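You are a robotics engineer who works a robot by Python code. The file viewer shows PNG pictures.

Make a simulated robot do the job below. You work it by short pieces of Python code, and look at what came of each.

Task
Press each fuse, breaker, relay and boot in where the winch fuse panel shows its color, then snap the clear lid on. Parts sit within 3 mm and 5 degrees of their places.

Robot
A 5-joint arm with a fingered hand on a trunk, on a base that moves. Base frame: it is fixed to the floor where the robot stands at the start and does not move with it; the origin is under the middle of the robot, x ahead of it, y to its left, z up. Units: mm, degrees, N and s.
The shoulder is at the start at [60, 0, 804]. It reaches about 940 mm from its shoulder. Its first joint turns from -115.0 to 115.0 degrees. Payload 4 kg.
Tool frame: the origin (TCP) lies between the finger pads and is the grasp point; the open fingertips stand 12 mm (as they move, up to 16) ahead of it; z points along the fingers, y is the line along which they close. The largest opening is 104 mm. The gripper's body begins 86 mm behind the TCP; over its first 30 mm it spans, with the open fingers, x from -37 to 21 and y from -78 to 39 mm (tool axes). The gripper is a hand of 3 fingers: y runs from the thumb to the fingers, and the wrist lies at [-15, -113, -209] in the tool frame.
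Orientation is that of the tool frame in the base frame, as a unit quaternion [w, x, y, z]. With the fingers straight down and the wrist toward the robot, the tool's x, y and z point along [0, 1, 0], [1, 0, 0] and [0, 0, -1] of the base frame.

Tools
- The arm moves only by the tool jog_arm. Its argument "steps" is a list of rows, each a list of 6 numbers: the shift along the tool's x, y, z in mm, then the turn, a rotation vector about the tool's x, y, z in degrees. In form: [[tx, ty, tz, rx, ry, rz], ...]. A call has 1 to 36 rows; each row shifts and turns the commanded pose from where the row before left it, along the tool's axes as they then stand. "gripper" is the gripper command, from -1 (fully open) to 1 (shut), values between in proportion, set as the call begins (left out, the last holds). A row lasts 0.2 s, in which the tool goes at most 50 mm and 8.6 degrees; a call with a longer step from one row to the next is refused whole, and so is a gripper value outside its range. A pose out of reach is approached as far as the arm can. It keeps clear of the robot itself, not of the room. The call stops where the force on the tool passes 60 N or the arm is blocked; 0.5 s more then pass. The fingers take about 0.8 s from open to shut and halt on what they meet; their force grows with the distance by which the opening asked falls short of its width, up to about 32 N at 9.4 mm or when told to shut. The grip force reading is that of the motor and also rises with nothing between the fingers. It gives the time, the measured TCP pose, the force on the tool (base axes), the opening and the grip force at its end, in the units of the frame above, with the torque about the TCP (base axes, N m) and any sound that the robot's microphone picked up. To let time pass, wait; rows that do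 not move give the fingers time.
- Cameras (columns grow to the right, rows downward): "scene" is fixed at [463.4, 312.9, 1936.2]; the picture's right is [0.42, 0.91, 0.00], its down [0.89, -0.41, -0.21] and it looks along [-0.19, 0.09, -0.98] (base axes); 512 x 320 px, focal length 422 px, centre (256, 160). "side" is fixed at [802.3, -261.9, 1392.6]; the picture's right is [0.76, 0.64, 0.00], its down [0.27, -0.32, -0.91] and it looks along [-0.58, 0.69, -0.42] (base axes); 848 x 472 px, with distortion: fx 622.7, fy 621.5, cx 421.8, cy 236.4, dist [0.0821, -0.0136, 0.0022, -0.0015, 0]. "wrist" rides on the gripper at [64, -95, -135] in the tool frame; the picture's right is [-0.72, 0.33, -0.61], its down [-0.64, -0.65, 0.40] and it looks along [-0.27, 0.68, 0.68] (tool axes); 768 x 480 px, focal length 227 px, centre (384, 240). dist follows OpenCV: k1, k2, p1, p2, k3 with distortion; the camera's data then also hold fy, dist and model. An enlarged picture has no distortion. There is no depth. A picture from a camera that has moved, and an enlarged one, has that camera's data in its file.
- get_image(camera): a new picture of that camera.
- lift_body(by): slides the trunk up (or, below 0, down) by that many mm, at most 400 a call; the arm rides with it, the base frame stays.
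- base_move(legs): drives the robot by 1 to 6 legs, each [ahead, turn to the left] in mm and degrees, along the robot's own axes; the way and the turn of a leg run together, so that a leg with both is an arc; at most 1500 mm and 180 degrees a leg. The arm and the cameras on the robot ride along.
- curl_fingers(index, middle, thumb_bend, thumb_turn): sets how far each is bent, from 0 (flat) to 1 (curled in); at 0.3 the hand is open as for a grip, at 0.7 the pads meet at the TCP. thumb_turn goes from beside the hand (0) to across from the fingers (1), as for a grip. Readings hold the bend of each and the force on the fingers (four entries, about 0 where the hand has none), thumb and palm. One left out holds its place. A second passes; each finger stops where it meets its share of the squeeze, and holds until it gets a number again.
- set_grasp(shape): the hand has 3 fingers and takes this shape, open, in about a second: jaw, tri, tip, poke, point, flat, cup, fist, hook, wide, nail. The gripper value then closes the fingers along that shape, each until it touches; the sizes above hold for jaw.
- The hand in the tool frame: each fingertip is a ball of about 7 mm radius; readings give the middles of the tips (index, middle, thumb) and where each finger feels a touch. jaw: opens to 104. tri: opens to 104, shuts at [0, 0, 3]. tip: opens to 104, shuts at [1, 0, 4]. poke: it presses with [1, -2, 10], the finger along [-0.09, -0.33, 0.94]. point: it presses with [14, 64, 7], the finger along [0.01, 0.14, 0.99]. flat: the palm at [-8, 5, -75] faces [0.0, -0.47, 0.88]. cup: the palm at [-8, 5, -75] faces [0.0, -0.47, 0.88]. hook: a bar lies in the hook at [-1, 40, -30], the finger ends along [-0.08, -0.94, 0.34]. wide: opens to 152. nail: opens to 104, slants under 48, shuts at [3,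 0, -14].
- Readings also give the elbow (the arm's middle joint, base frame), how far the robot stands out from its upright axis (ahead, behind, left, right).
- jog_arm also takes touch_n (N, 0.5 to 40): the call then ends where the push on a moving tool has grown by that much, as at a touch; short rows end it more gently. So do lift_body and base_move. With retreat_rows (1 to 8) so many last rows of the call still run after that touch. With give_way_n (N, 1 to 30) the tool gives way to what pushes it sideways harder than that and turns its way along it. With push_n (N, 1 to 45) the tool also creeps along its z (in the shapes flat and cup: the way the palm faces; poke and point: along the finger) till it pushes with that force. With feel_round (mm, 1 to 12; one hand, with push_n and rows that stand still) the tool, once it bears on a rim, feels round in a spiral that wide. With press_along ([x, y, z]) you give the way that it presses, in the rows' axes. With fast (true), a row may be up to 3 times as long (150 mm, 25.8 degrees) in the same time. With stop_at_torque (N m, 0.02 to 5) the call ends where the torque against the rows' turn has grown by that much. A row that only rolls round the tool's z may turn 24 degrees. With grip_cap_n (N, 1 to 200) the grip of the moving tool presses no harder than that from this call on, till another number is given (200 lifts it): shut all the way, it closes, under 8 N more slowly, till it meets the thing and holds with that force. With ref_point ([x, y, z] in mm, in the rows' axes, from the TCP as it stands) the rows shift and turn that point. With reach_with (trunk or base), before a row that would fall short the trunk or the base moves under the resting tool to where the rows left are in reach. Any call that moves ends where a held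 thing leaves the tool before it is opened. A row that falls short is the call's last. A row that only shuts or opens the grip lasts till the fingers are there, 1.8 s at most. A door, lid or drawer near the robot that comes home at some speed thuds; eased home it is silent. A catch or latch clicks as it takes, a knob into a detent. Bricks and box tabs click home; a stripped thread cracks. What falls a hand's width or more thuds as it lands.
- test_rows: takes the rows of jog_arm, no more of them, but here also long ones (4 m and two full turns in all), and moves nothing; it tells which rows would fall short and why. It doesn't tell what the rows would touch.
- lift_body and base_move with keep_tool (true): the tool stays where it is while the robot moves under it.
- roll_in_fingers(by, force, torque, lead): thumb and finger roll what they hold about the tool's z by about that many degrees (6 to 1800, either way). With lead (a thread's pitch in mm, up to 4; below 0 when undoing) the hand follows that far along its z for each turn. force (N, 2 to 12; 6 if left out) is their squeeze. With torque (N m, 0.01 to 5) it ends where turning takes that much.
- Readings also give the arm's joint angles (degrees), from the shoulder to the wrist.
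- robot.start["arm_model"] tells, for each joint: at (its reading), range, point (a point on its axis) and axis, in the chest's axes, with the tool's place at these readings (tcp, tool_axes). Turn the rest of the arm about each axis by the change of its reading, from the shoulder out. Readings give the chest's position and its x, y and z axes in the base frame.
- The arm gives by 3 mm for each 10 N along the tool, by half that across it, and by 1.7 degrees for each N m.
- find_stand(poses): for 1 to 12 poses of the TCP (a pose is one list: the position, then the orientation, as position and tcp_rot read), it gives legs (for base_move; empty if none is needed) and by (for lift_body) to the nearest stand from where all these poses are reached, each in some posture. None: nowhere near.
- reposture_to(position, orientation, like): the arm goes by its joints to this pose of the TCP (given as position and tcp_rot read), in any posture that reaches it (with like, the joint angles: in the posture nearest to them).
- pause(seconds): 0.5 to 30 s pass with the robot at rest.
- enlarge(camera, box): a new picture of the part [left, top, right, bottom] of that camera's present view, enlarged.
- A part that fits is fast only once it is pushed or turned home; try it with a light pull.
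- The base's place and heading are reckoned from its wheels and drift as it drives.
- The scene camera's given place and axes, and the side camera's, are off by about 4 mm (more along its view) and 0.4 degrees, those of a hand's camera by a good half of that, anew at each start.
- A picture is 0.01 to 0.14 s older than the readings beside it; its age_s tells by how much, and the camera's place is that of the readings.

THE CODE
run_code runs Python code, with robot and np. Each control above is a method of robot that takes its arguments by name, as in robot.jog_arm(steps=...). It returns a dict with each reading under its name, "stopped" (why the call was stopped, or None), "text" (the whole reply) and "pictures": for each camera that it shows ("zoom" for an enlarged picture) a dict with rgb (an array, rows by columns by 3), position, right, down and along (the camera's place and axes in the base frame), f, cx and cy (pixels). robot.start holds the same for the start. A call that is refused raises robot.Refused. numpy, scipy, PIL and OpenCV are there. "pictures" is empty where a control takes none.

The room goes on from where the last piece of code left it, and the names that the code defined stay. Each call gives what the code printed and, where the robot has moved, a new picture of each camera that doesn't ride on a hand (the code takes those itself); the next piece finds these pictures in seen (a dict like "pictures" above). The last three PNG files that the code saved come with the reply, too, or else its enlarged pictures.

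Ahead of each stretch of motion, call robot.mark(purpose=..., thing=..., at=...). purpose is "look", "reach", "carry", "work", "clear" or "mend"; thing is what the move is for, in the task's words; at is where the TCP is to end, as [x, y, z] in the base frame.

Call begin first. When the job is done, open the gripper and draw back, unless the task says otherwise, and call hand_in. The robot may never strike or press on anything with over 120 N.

Request:
begin()

```text
The code runs in /workdir/runs/start0.
t: 0.0
position: [143.7, 261.9, 1203.5]
tcp_rot: [-0.002, 0.184, 0.983, 0.001]
wrist_force: [1.0, 0.7, -0.4]
torque: [0.01, 0.0, 0.01]
gripper_width: 103.5
finger_force: 0.0
shape: jaw
bend: [0.3, 0.3, 0.3, 0.97]
finger forces: [0.0, 0.1, 0.1, 0.1, 0.0, 0.0]
fingertips: [[6.3, 57.4, 2.6], [-12.1, 58.8, 4.0], [-0.4, -59.1, 2.2]]
joint angles: [-69.1, -17.8, 0.0, 63.7, 0.0, 97.0, 0.3]
elbow: [36.7, -64.3, 1139.5]
trunk travel left (down, up): [-317.0, 673.0]
robot x, y, heading: [-1.4, -2.0, 0.1]
stands out: [286.0, 286.0, 332.0, 326.0]
chest position: [0.2, 0.7, 803.7]
chest axes: [[1.0, 0.0, 0.0], [0.0, 1.0, -0.0001], [0.0, 0.0001, 1.0]]
at 0 s; pictures: scene, side
```

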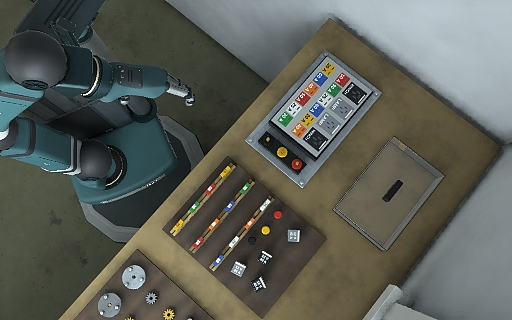

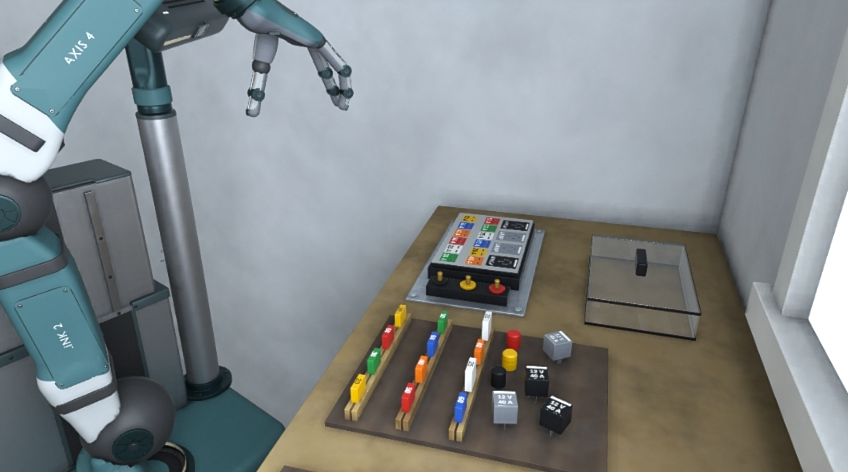

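```python
from PIL import Image
import json
print({k:v for k,v in robot.start.items() if k not in('pictures',)})
for k,p in robot.start['pictures'].items():
    print(k,{a:b for a,b in p.items() if a!='rgb'})
def save(p,name,sc=1):
    im=Image.fromarray(p['rgb'] if isinstance(p,dict) else p)
    if sc!=1: im=im.resize((int(im.width*sc),int(im.height*sc)),Image.LANCZOS)
    im.save(name)
z1=robot.enlarge(camera='scene',box=[235,40,395,200])['pictures']['zoom']
z2=robot.enlarge(camera='scene',box=[155,150,335,320])['pictures']['zoom']
z3=robot.enlarge(camera='side',box=[400,195,560,325])['pictures']['zoom']
for z in (z1,z2,z3): print(z['rgb'].shape,{a:b for a,b in z.items() if a!='rgb'})
save(z1,'z1.png');save(z2,'z2.png');save(z3,'z3.png')
```

```text
{'stopped': None, 'text': 't: 0.0\nposition: [143.7, 261.9, 1203.5]\ntcp_rot: [-0.002, 0.184, 0.983, 0.001]\nwrist_force: [1.0, 0.7, -0.4]\ntorque: [0.01, 0.0, 0.01]\ngripper_width: 103.5\nfinger_force: 0.0\nshape: jaw\nbend: [0.3, 0.3, 0.3, 0.97]\nfinger forces: [0.0, 0.1, 0.1, 0.1, 0.0, 0.0]\nfingertips: [[6.3, 57.4, 2.6], [-12.1, 58.8, 4.0], [-0.4, -59.1, 2.2]]\njoint angles: [-69.1, -17.8, 0.0, 63.7, 0.0, 97.0, 0.3]\nelbow: [36.7, -64.3, 1139.5]\ntrunk travel left (down, up): [-317.0, 673.0]\nrobot x, y, heading: [-1.4, -2.0, 0.1]\nstands out: [286.0, 286.0, 332.0, 326.0]\nchest position: [0.2, 0.7, 803.7]\nchest axes: [[1.0, 0.0, 0.0], [0.0, 1.0, -0.0001], [0.0, 0.0001, 1.0]]', 't': 0.0, 'position': [143.7, 261.9, 1203.5], 'tcp_rot': [-0.002, 0.184, 0.983, 0.001], 'wrist_force': [1.0, 0.7, -0.4], 'torque': [0.01, 0.0, 0.01], 'gripper_width': 103.5, 'finger_force': 0.0, 'shape': 'jaw', 'bend': [0.3, 0.3, 0.3, 0.97], 'finger forces': [0.0, 0.1, 0.1, 0.1, 0.0, 0.0], 'fingertips': [[6.3, 57.4, 2.6], [-12.1, 58.8, 4.0], [-0.4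, -59.1, 2.2]], 'joint angles': [-69.1, -17.8, 0.0, 63.7, 0.0, 97.0, 0.3], 'elbow': [36.7, -64.3, 1139.5], 'trunk travel left (down, up)': [-317.0, 673.0], 'robot x, y, heading': [-1.4, -2.0, 0.1], 'stands out': [286.0, 286.0, 332.0, 326.0], 'chest position': [0.2, 0.7, 803.7], 'chest axes': [[1.0, 0.0, 0.0], [0.0, 1.0, -0.0001], [0.0, 0.0001, 1.0]], 'arm_model': {'at': [-69.14, -17.76, 0.0, 63.74, 0.0, 97.02, 0.32], 'range': [[-112.0, 112.0], [-18.0, 155.0], [0.0, 0.0], [2.0, 147.0], [0.0, 0.0], [-115.0, 115.0], [-172.0, 172.0]], 'point': [[60.0, -0.1, -99.9], [60.0, -0.1, 0.1], [49.0, -29.1, 97.0], [35.8, -63.6, 334.7], [55.6, -11.6, 440.4], [117.4, 150.4, 608.0], [132.4, 189.8, 552.1]], 'axis': [[0.0, 0.0001, -1.0], [-0.9345, 0.3561, 0.0001], [0.0, 0.0, 0.0], [-0.9345, 0.3561, 0.0001], [0.0, 0.0, 0.0], [-0.9345, 0.3561, 0.0001], [0.2143, 0.5625, -0.7985]], 'slides': [False, False, False, False, False, False, False], 'tcp': [143.5, 262.0, 398.8], 'tool_axes': [[-0.9328, 0.3603, 0.0034], [0.3603, 0.9329, 0.0002], [-0.0031, 0.0014, -1.0]]}}
scene {'position': array([ 463.4,  312.9, 1936.2]), 'right': array([0.4208, 0.9071, 0.    ]), 'down': array([ 0.8877, -0.4118, -0.2062]), 'along': array([-0.187 ,  0.0868, -0.9785]), 'f': 422.5, 'cx': 256.0, 'cy': 160.0, 'age_s': 0.042}
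wrist {'position': array([  50.2,  196.4, 1338.6]), 'right': array([0.7911, 0.0443, 0.6101]), 'down': array([ 0.3605, -0.8395, -0.4063]), 'along': array([ 0.4943,  0.5414, -0.6801]), 'f': 227.0, 'cx': 384.0, 'cy': 240.0, 'age_s': 0.027}
side {'position': array([ 802.3, -261.9, 1392.6]), 'right': array([0.7644, 0.6448, 0.    ]), 'down': array([ 0.2728, -0.3234, -0.9061]), 'along': array([-0.5842,  0.6926, -0.4231]), 'f': 622.7, 'cx': 421.8, 'cy': 236.4, 'fy': 621.5, 'dist': array([ 0.0821, -0.0136,  0.0022, -0.0015,  0.    ]), 'model': 'radial', 'age_s': 0.04}
(320, 512, 3) {'position': array([ 463.4,  312.9, 1936.2]), 'right': array([0.4208, 0.9071, 0.    ]), 'down': array([ 0.8877, -0.4118, -0.2062]), 'along': array([-0.187 ,  0.0868, -0.9785]), 'f': 845.0, 'cx': 138.0, 'cy': 240.0, 'age_s': 0.042}
(320, 512, 3) {'position': array([ 463.4,  312.9, 1936.2]), 'right': array([0.4208, 0.9071, 0.    ]), 'down': array([ 0.8877, -0.4118, -0.2062]), 'along': array([-0.187 ,  0.0868, -0.9785]), 'f': 795.3, 'cx': 276.7, 'cy': 18.8, 'age_s': 0.042}
(475, 848, 3) {'position': array([ 802.3, -261.9, 1392.6]), 'right': array([0.7644, 0.6448, 0.    ]), 'down': array([ 0.2728, -0.3234, -0.9061]), 'along': array([-0.5842,  0.6926, -0.4231]), 'f': 2276.4, 'cx': 212.0, 'cy': 151.6, 'age_s': 0.04}
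at 0 s; pictures: z1.png, z2.png, z3.png
```

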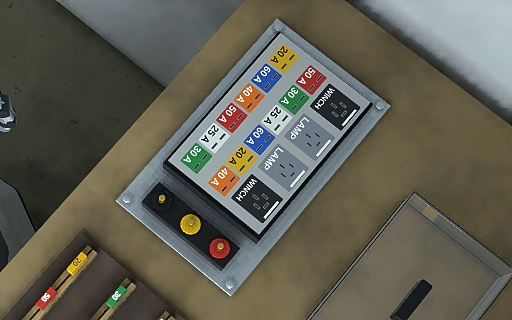

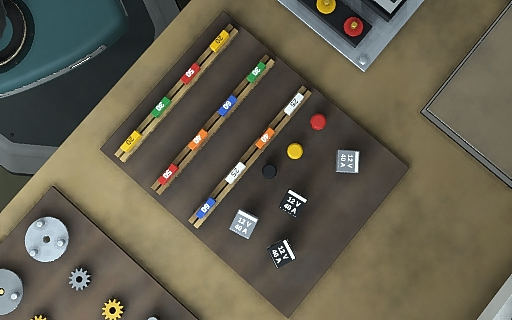

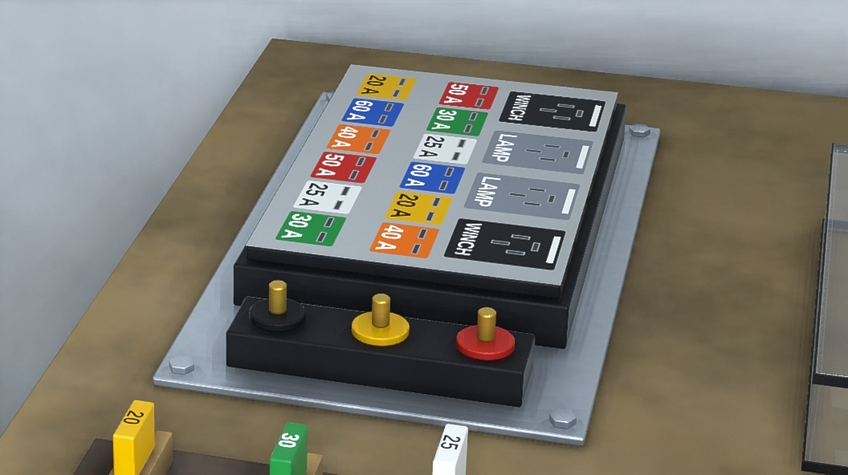

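```python
def enl(cam,box): return robot.enlarge(camera=cam,box=box)['pictures']['zoom']
Z={}
Z['sA']=enl('side',[325,295,505,395+55])
Z['sB']=enl('side',[470,315,611,394+50])
Z['sC']=enl('side',[570,225,711,345])
for k in ['sA','sB','sC']: save(Z[k],k+'.png',1.5)
```

```text
at 0 s; pictures: sA.png, sB.png, sC.png
```

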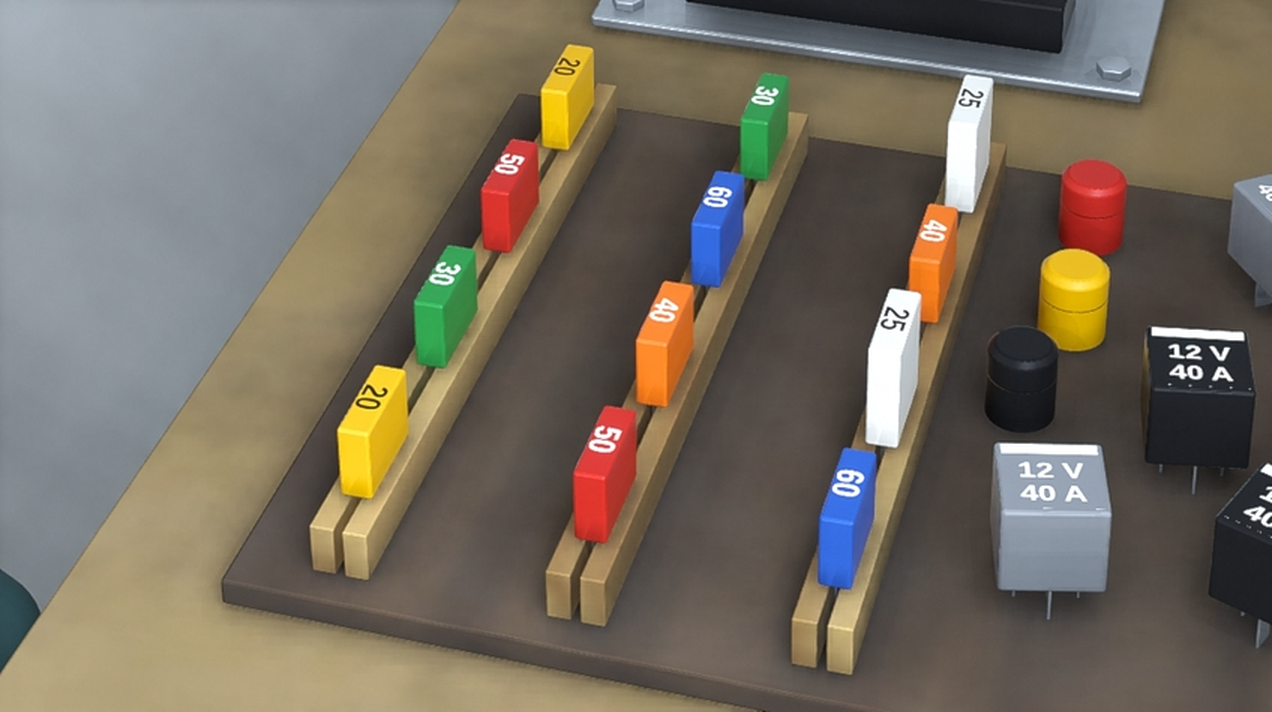

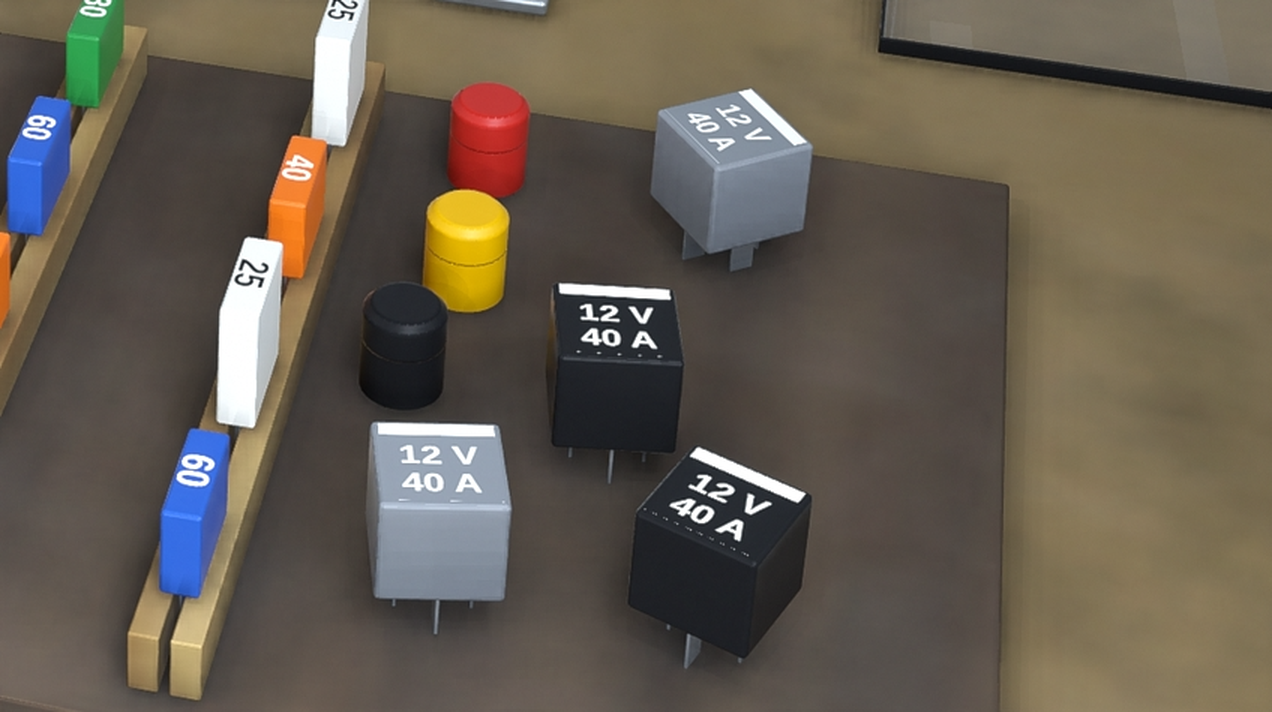

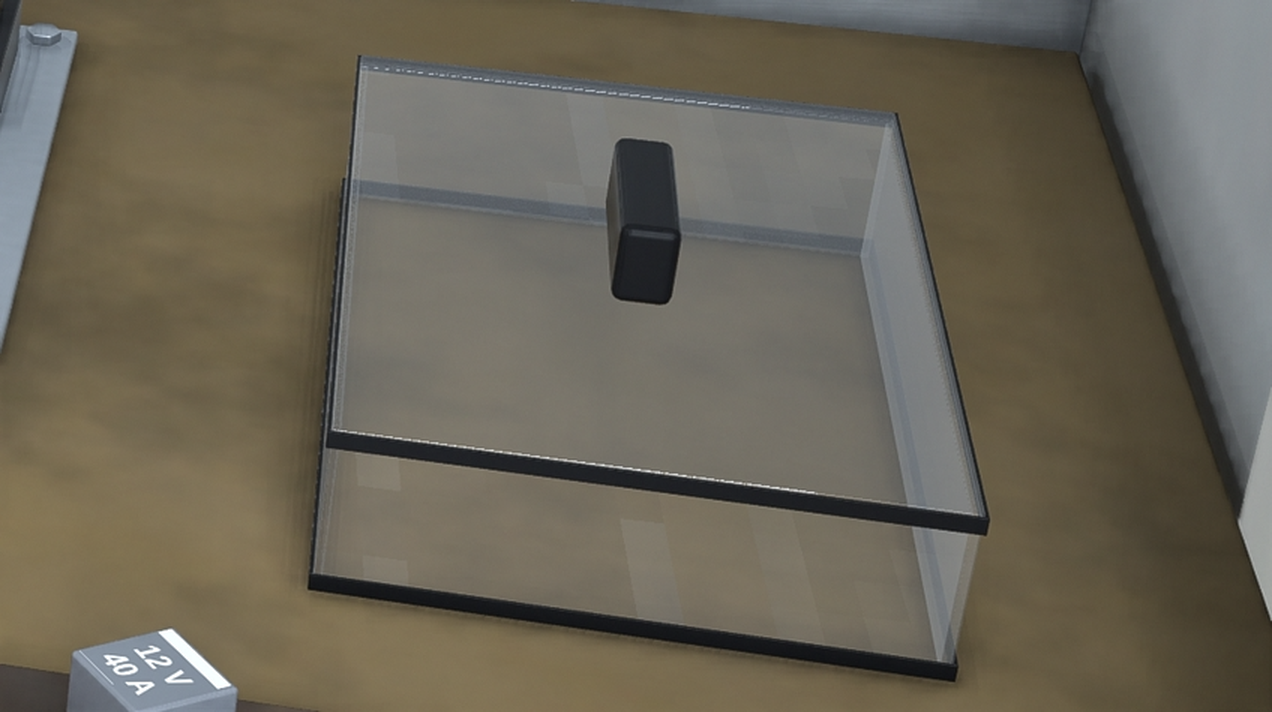

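```python
import cv2
from scipy.spatial.transform import Rotation as Rot
from scipy.optimize import least_squares
def camR(p): return np.array([p['right'],p['down'],p['along']],float)
def orthon(R):
    u,s,vt=np.linalg.svd(R); return u@vt
def proj(p,X):
    X=np.atleast_2d(np.array(X,float)); c=(X-p['position'])@camR(p).T
    return np.stack([p['cx']+p['f']*c[:,0]/c[:,2],p['cy']+p['f']*c[:,1]/c[:,2]],1)
def ray(p,uv):
    d=p['right']*(uv[0]-p['cx'])/p['f']+p['down']*(uv[1]-p['cy'])/p['f']+p['along']
    return d/np.linalg.norm(d)
def onz(p,uv,z):
    d=ray(p,uv); return p['position']+d*(z-p['position'][2])/d[2]
def tri(obs):
    A=np.zeros((3,3));b=np.zeros(3)
    for p,uv in obs:
        d=ray(p,uv);M=np.eye(3)-np.outer(d,d);A+=M;b+=M@p['position']
    X=np.linalg.solve(A,b)
    res=[np.linalg.norm(np.cross(X-p['position'],ray(p,uv))) for p,uv in obs]
    return X,res
BASE={'scene':(512,320,422.5,256,160),'side':(848,472,622.7,421.8,236.4),'wrist':(768,480,227.,384,240)}
def mosaic(cam,box,sc=6):
    W,H,f0,cx0,cy0=BASE[cam]
    tw,th=int(np.ceil(W/sc)),int(np.ceil(H/sc))
    F=f0*sc; l,t,r,b=box
    CX=(cx0-l)*sc; CY=(cy0-t)*sc
    ow,oh=int((r-l)*sc),int((b-t)*sc)
    acc=np.zeros((oh,ow,3),np.float32); wt=np.zeros((oh,ow),np.float32)
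    nx=max(1,int(np.ceil((r-l-6)/(tw-6)))); ny=max(1,int(np.ceil((b-t-6)/(th-6))))
    xs=np.linspace(l,max(l,r-tw),nx); ys=np.linspace(t,max(t,b-th),ny)
    for y in ys:
        for x in xs:
            x0=int(min(max(round(x),0),W-tw));y0=int(min(max(round(y),0),H-th))
            z=enl(cam,[x0,y0,x0+tw,y0+th])
            s=F/z['f']
            # pixel coords: centre of pixel i at i+0.5
            M=np.array([[s,0,CX-s*z['cx']+0.5*s-0.5],[0,s,CY-s*z['cy']+0.5*s-0.5]])
            h,w=z['rgb'].shape[:2]
            ww=np.minimum.outer(np.minimum(np.arange(h)+1,h-np.arange(h)),np.minimum(np.arange(w)+1,w-np.arange(w))).astype(np.float32)
            ww=np.minimum(ww,20)
            im=cv2.warpAffine(z['rgb'].astype(np.float32),M,(ow,oh),flags=cv2.INTER_CUBIC,borderMode=cv2.BORDER_REPLICATE)
            w2=cv2.warpAffine(ww,M,(ow,oh))
            acc+=im*w2[...,None];wt+=w2
    out={k:np.array(z[k],float) for k in('position','right','down','along')}
    out.update(f=F,cx=CX,cy=CY,rgb=np.clip(acc/np.maximum(wt,1e-6)[...,None],0,255).astype(np.uint8))
    return out
import time
t0=time.time()
MS=mosaic('scene',[150,35,455,320]); MD=mosaic('side',[315,195,715,472])
print(time.time()-t0,MS['rgb'].shape,MD['rgb'].shape)
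def crop(p,box,name,sc=1,grid=0):
    l,t,r,b=[int(v) for v in box]
    im=Image.fromarray(p['rgb']).crop((l,t,r,b))
    im=im.resize((int(im.width*sc),int(im.height*sc)),Image.BICUBIC)
    im.save(name)
crop(MS,[540,60,1420,940],'a.png',1.2)
crop(MD,[500,20,1460,760],'b.png',1.3)
```

```text
60.518070459365845 (1710, 1830, 3) (1662, 2400, 3)
at 0 s; pictures: a.png, b.png
```

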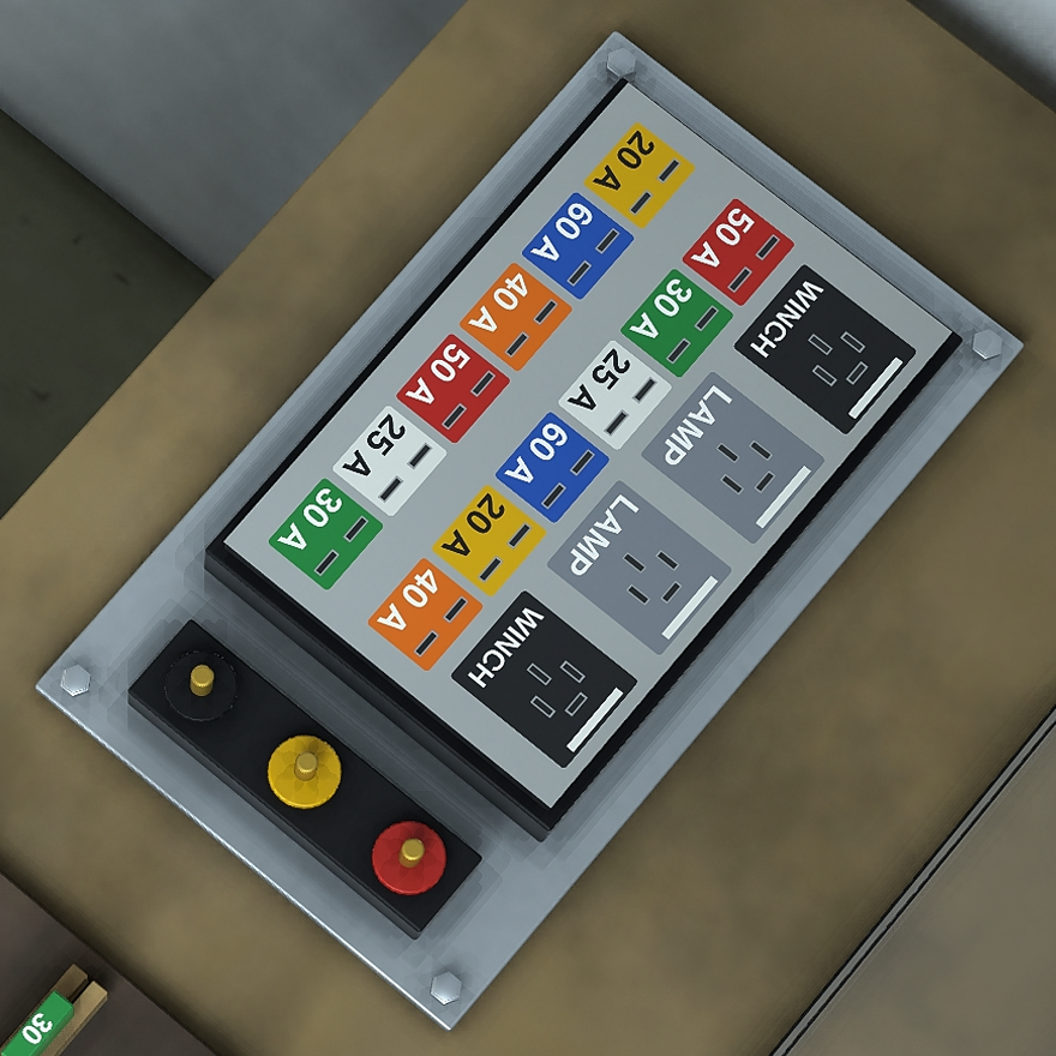

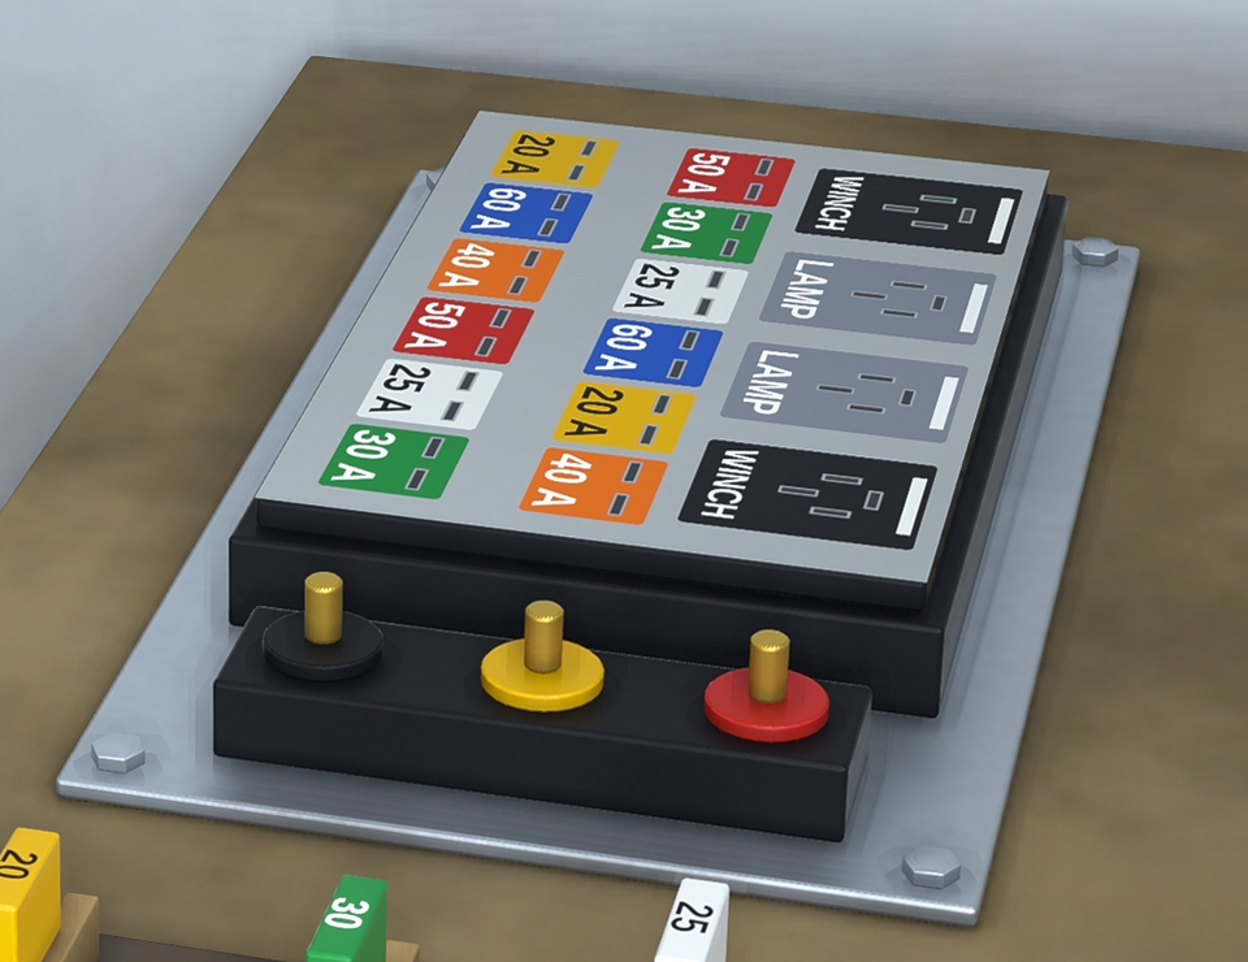

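```python
a=lambda u,v:(540+u/1.2,60+v/1.2)
b=lambda u,v:(500+u/1.3,20+v/1.3)
pts={'c_far_l':(a(628,84),b(479,111)),'c_far_r':(a(950,333),b(1049,171)),'c_near_r':(a(551,808),b(926,582)),'c_near_l':(a(224,545),b(257,498)),
'studK':(a(203,677),b(324,580)),'studY':(a(307,762),b(544,608)),'studR':(a(413,849),b(770,638)),
'pl_nl':(a(36,687),b(57,781)),'pl_nr':(a(449,1029),b(976,909)),'pl_fr':(a(1023,343),b(1140,248))}
T={}
for k,(u,v) in pts.items():
    X,r=tri([(MS,u),(MD,v)]);T[k]=X;print(k,X.round(1),np.round(r,2))
for i,j in[('c_far_l','c_far_r'),('c_near_l','c_near_r'),('c_near_l','c_far_l'),('c_near_r','c_far_r'),('studK','studY'),('studY','studR')]:
    d=T[j]-T[i];print(i,j,np.linalg.norm(d).round(1),np.degrees(np.arctan2(d[1],d[0])).round(2))
crop(MS,[50,700,1100,1710],'a.png',1.1)
crop(MD,[50,620,1800,1662],'b.png',0.8)
crop(MS,[1050,570,1830,1330],'c.png',1.2)
```

```text
c_far_l [ 91.1 698.2 890.9] [3.44 3.44]
c_far_r [227.9 760.3 891. ] [3.87 3.87]
c_near_r [324.5 549.2 891.3] [3.29 3.29]
c_near_l [188.9 486.2 891.7] [3.14 3.14]
studK [231.  457.7 897.2] [2.98 2.98]
studY [274.4 477.7 897.3] [3.21 3.21]
studR [318.2 497.8 897.1] [3.34 3.34]
pl_nl [199.9 406.  858.9] [2.85 2.85]
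pl_nr [377.4 487.4 859.5] [3.68 3.68]
pl_fr [235.9 797.2 858.7] [4.29 4.29]
c_far_l c_far_r 150.2 24.42
c_near_l c_near_r 149.5 24.92
c_near_l c_far_l 233.4 114.77
c_near_r c_far_r 232.1 114.6
studK studY 47.8 24.73
studY studR 48.1 24.66
at 0 s; pictures: a.png, b.png, c.png
```

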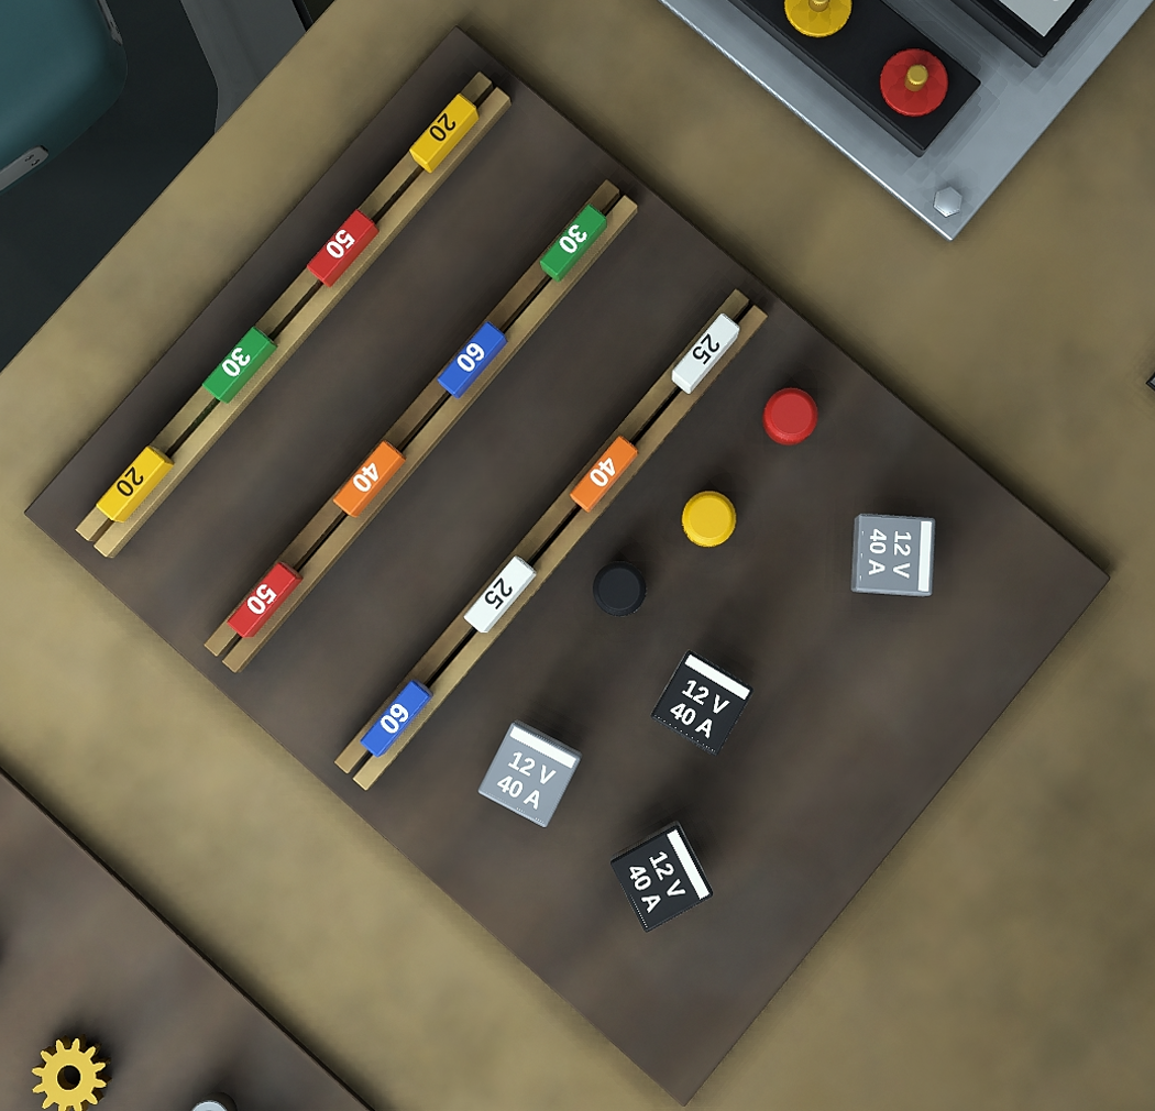

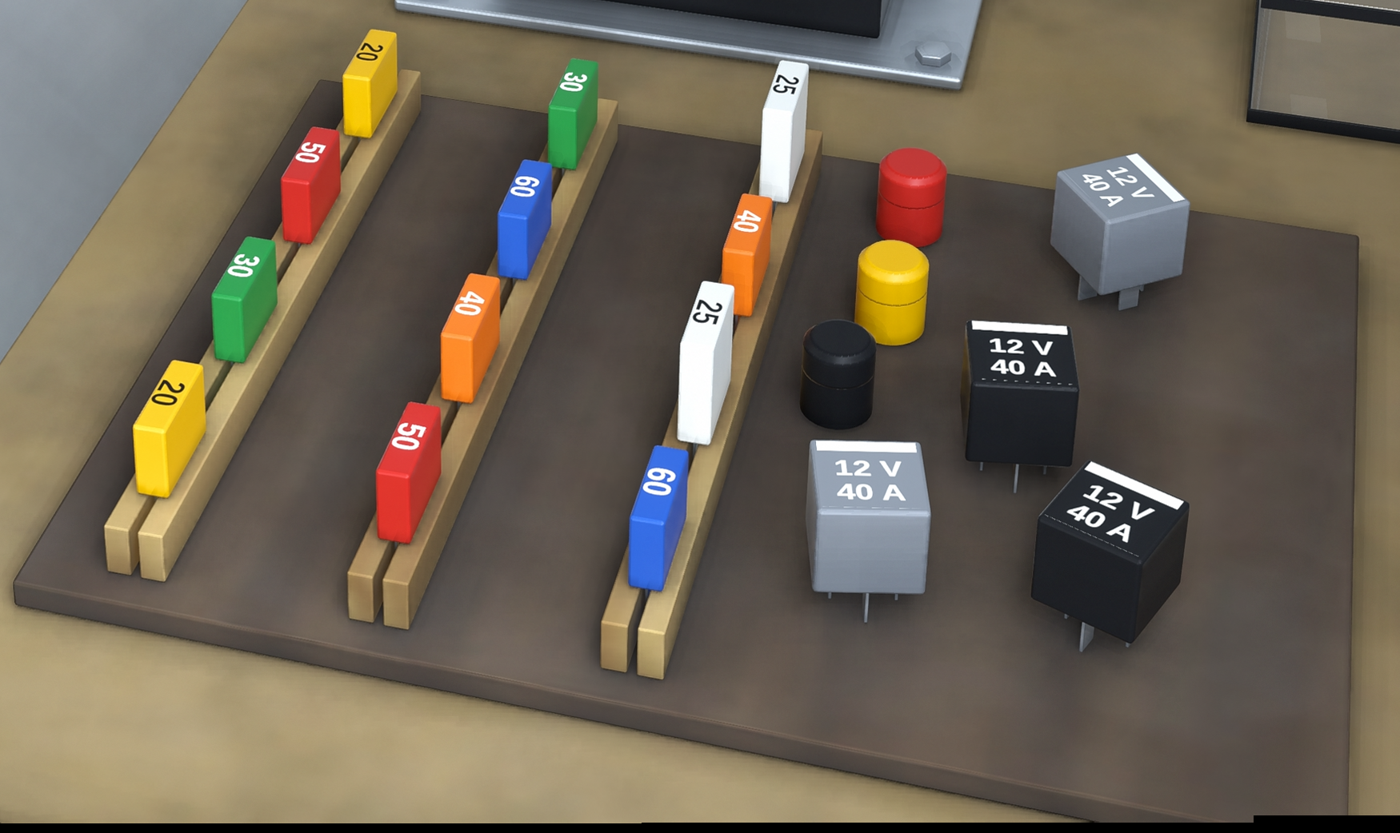

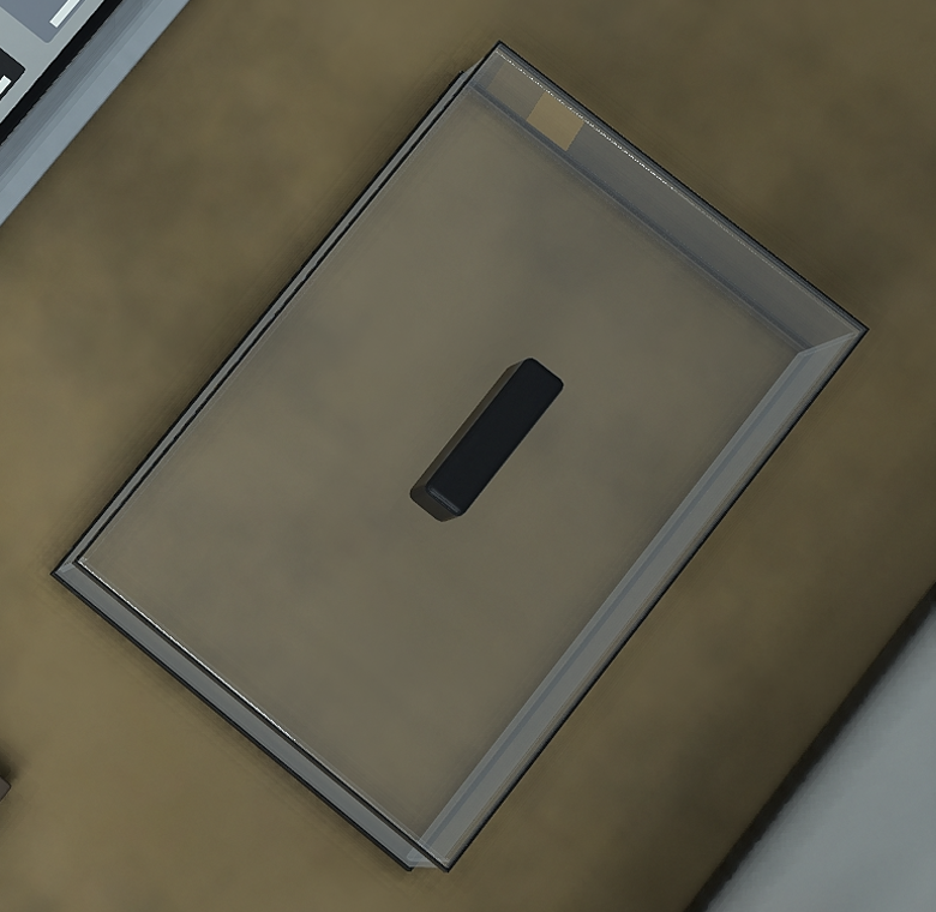

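```python
W0=robot.get_image(camera='wrist')['pictures']['wrist']
save(W0,'a.png',1.5)
MR=mosaic('scene',[0,0,512,320],sc=2.5)
save(MR,'b.png')
D0=robot.start['pictures']['side']; save(D0,'c.png',1.5)
```

```text
at 0 s; pictures: a.png, b.png, c.png
```

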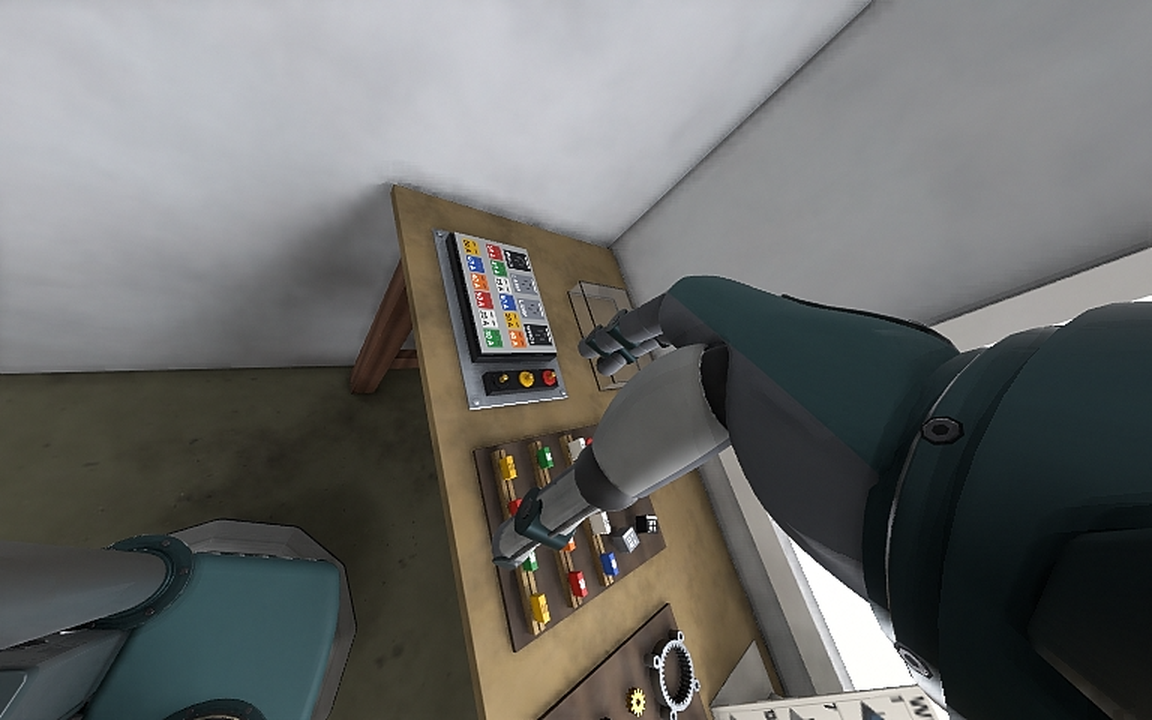

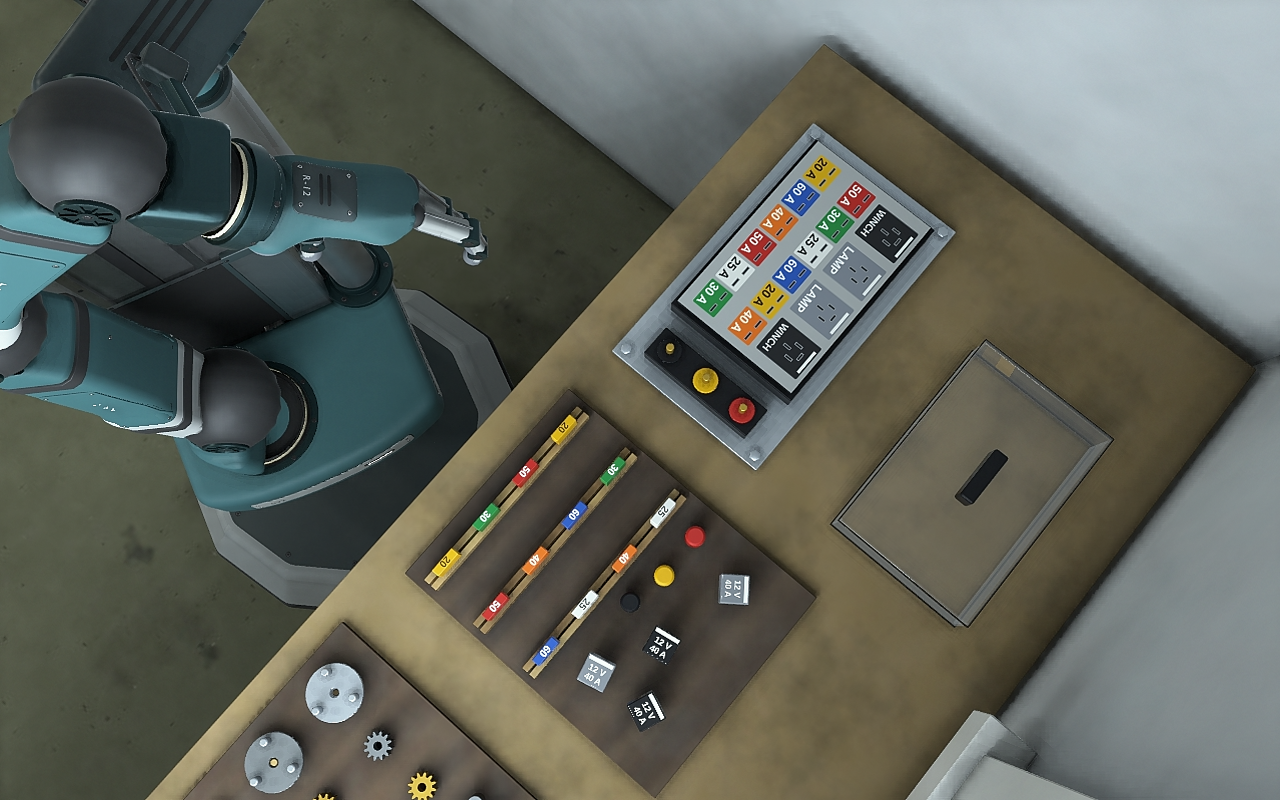

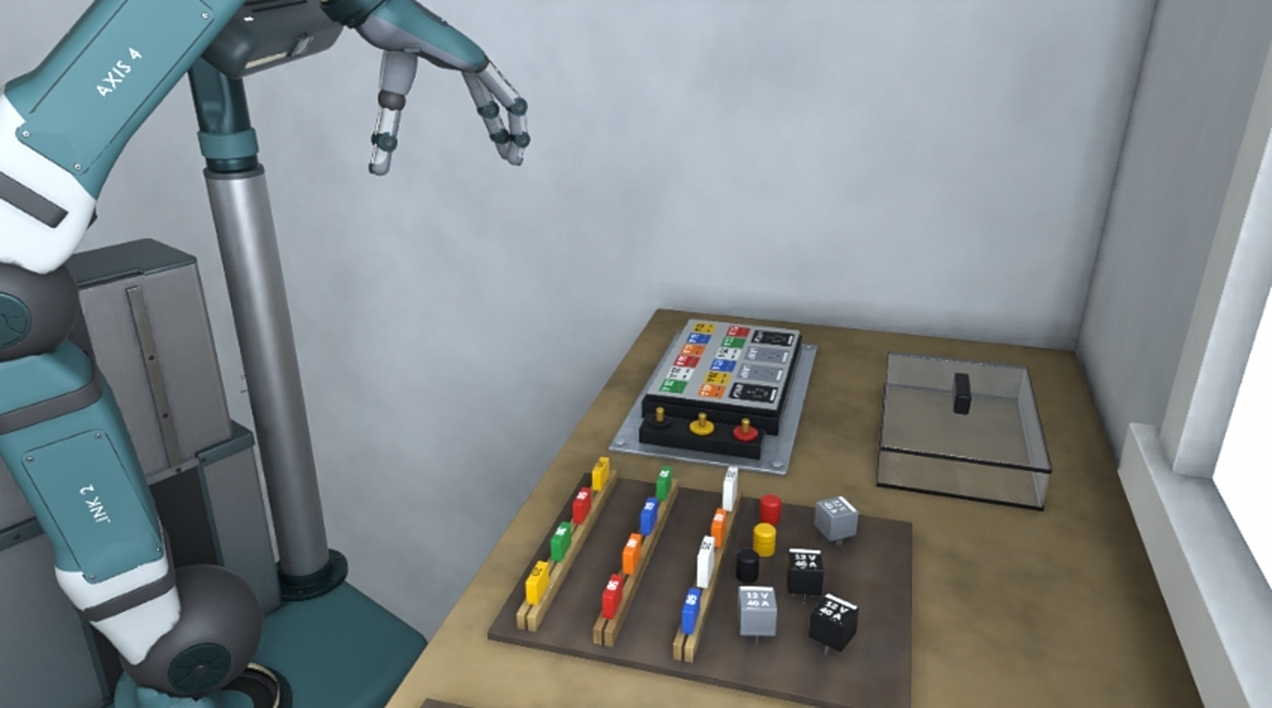

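```python
TH=np.radians(24.7)
U=np.array([np.cos(TH),np.sin(TH),0]);V=np.array([-np.sin(TH),np.cos(TH),0]);ZZ=np.array([0,0,1.])
def uv(X): X=np.array(X,float); return np.array([X@U,X@V,X[2]]) if X.ndim==1 else np.stack([X@U,X@V,X[:,2]],1)
def xyz(q): q=np.array(q,float); return q[0]*U+q[1]*V+q[2]*ZZ
for k in T: print(k,uv(T[k]).round(1))
print('table')
for px in [(825,44),(1254,367),(146,799),(511,390),(990,713)]: print(px,uv(onz(MR,px,855)).round(0))
print('wall floor')
for px in [(413,0),(672,210)]: print(px,uv(onz(MR,px,0)).round(0))
for px in [(0,374),(350,366),(351,391),(374,394)]: print(px,uv(onz(W0,np.array(px)/1.5,0)).round(0))
print('table corner by wrist',uv(onz(W0,np.array([392,185])/1.5,855)).round(0))
print('base outline z=100/200')
for px in [(395,289),(425,292),(488,337),(511,388),(320,607),(290,605),(217,553),(203,512)]: print(px,onz(MR,px,100).round(0),onz(MR,px,200).round(0))
print('tray')
for px in [(572,389),(407,573),(817,597),(656,797)]: print(px,uv(onz(MR,px,862)).round(0))
print('lid')
for px in [(986,339),(1113,438),(962,627),(838,520)]: print(px,uv(onz(MR,px,905)).round(0))
print('mast',onz(MR,(355,270),700).round(0),tri([(MR,(355,272)),(D0,(308/1.5,575/1.5))]))
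print('masttop',tri([(MR,(205,80)),(D0,(233/1.5,168/1.5))]))
print('chest corner',tri([(MR,(441,400)),(D0,(425/1.5,640/1.5))]))
```

```text
c_far_l [374.5 596.2 890.9]
c_far_r [524.7 595.5 891. ]
c_near_r [524.3 363.4 891.3]
c_near_l [374.8 362.8 891.7]
studK [401.1 319.3 897.2]
studY [448.9 319.4 897.3]
studR [497.1 319.3 897.1]
pl_nl [351.3 285.3 858.9]
pl_nr [546.6 285.1 859.5]
pl_fr [547.4 625.7 858.7]
table
(825, 44) [297. 711. 855.]
(1254, 367) [873. 710. 855.]
(146, 799) [ 296. -347.  855.]
(511, 390) [294. 185. 855.]
(990, 713) [871. 248. 855.]
wall floor
(413, 0) [-604.  735.    0.]
(672, 210) [ 90. 730.   0.]
(0, 374) [-316.  730.    0.]
(350, 366) [355. 724.   0.]
(351, 391) [350. 628.   0.]
(374, 394) [419. 610.   0.]
table corner by wrist [302. 708. 855.]
base outline z=100/200
(395, 289) [-262.  159.  100.] [-222.  167.  200.]
(425, 292) [-234.  206.  100.] [-196.  212.  200.]
(488, 337) [-108.  276.  100.] [-77. 278. 200.]
(511, 388) [ -4. 277. 100.] [ 21. 279. 200.]
(320, 607) [ 210. -171.  100.] [ 224. -145.  200.]
(290, 605) [ 185. -217.  100.] [ 201. -188.  200.]
(217, 553) [  50. -299.  100.] [  73. -266.  200.]
(203, 512) [ -27. -297.  100.] [   0. -264.  200.]
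tray
(572, 389) [344. 226. 862.]
(407, 573) [342. -24. 862.]
(817, 597) [670. 224. 862.]
(656, 797) [670. -25. 862.]
lid
(986, 339) [636. 531. 905.]
(1113, 438) [792. 530. 905.]
(962, 627) [788. 287. 905.]
(838, 520) [635. 290. 905.]
mast [-68. 174. 700.] (array([-70.47802932, 172.31742269, 686.22236483]), [np.float64(1.4510559486976915), np.float64(1.4510559486975771)])
masttop (array([ -64.48980667,  174.30693096, 1172.79061716]), [np.float64(4.3391998170353565), np.float64(4.339199817035429)])
chest corner (array([117.29308202, 202.03499886, 674.36808756]), [np.float64(3.5231483836092354), np.float64(3.5231483836091892)])
at 0 s; pictures: none, as the robot has not moved
```

```python
def toUV(p):
    q=dict(p); 
    for k in('position','right','down','along'): q[k]=uv(p[k])
    R=orthon(camR(q)); q['right'],q['down'],q['along']=R
    return q
CS0,CD0,CW0=toUV(MS),toUV(MD),toUV(W0)
def sample(p,P3,interp=cv2.INTER_CUBIC):
    sh=P3.shape[:-1]; px=proj(p,P3.reshape(-1,3)).reshape(*sh,2).astype(np.float32)-0.5
    return cv2.remap(p['rgb'],px[...,0],px[...,1],interp)
def ortho(p,u0,u1,v0,v1,z,s=5):
    us=u0+(np.arange(int(round((u1-u0)*s)))+.5)/s; vs=v1-(np.arange(int(round((v1-v0)*s)))+.5)/s
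    P=np.stack(list(np.meshgrid(us,vs))+[np.full((len(vs),len(us)),z)],-1)
    return sample(p,P)
A=ortho(CS0,360,540,350,610,891,4);B=ortho(CD0,360,540,350,610,891,4)
save(np.hstack([A,B]),'a.png')
MW0=mosaic('wrist',[280,140,450,450],sc=5)
save(MW0,'b.png',0.8)
```

```text
at 0 s; pictures: a.png, b.png
```

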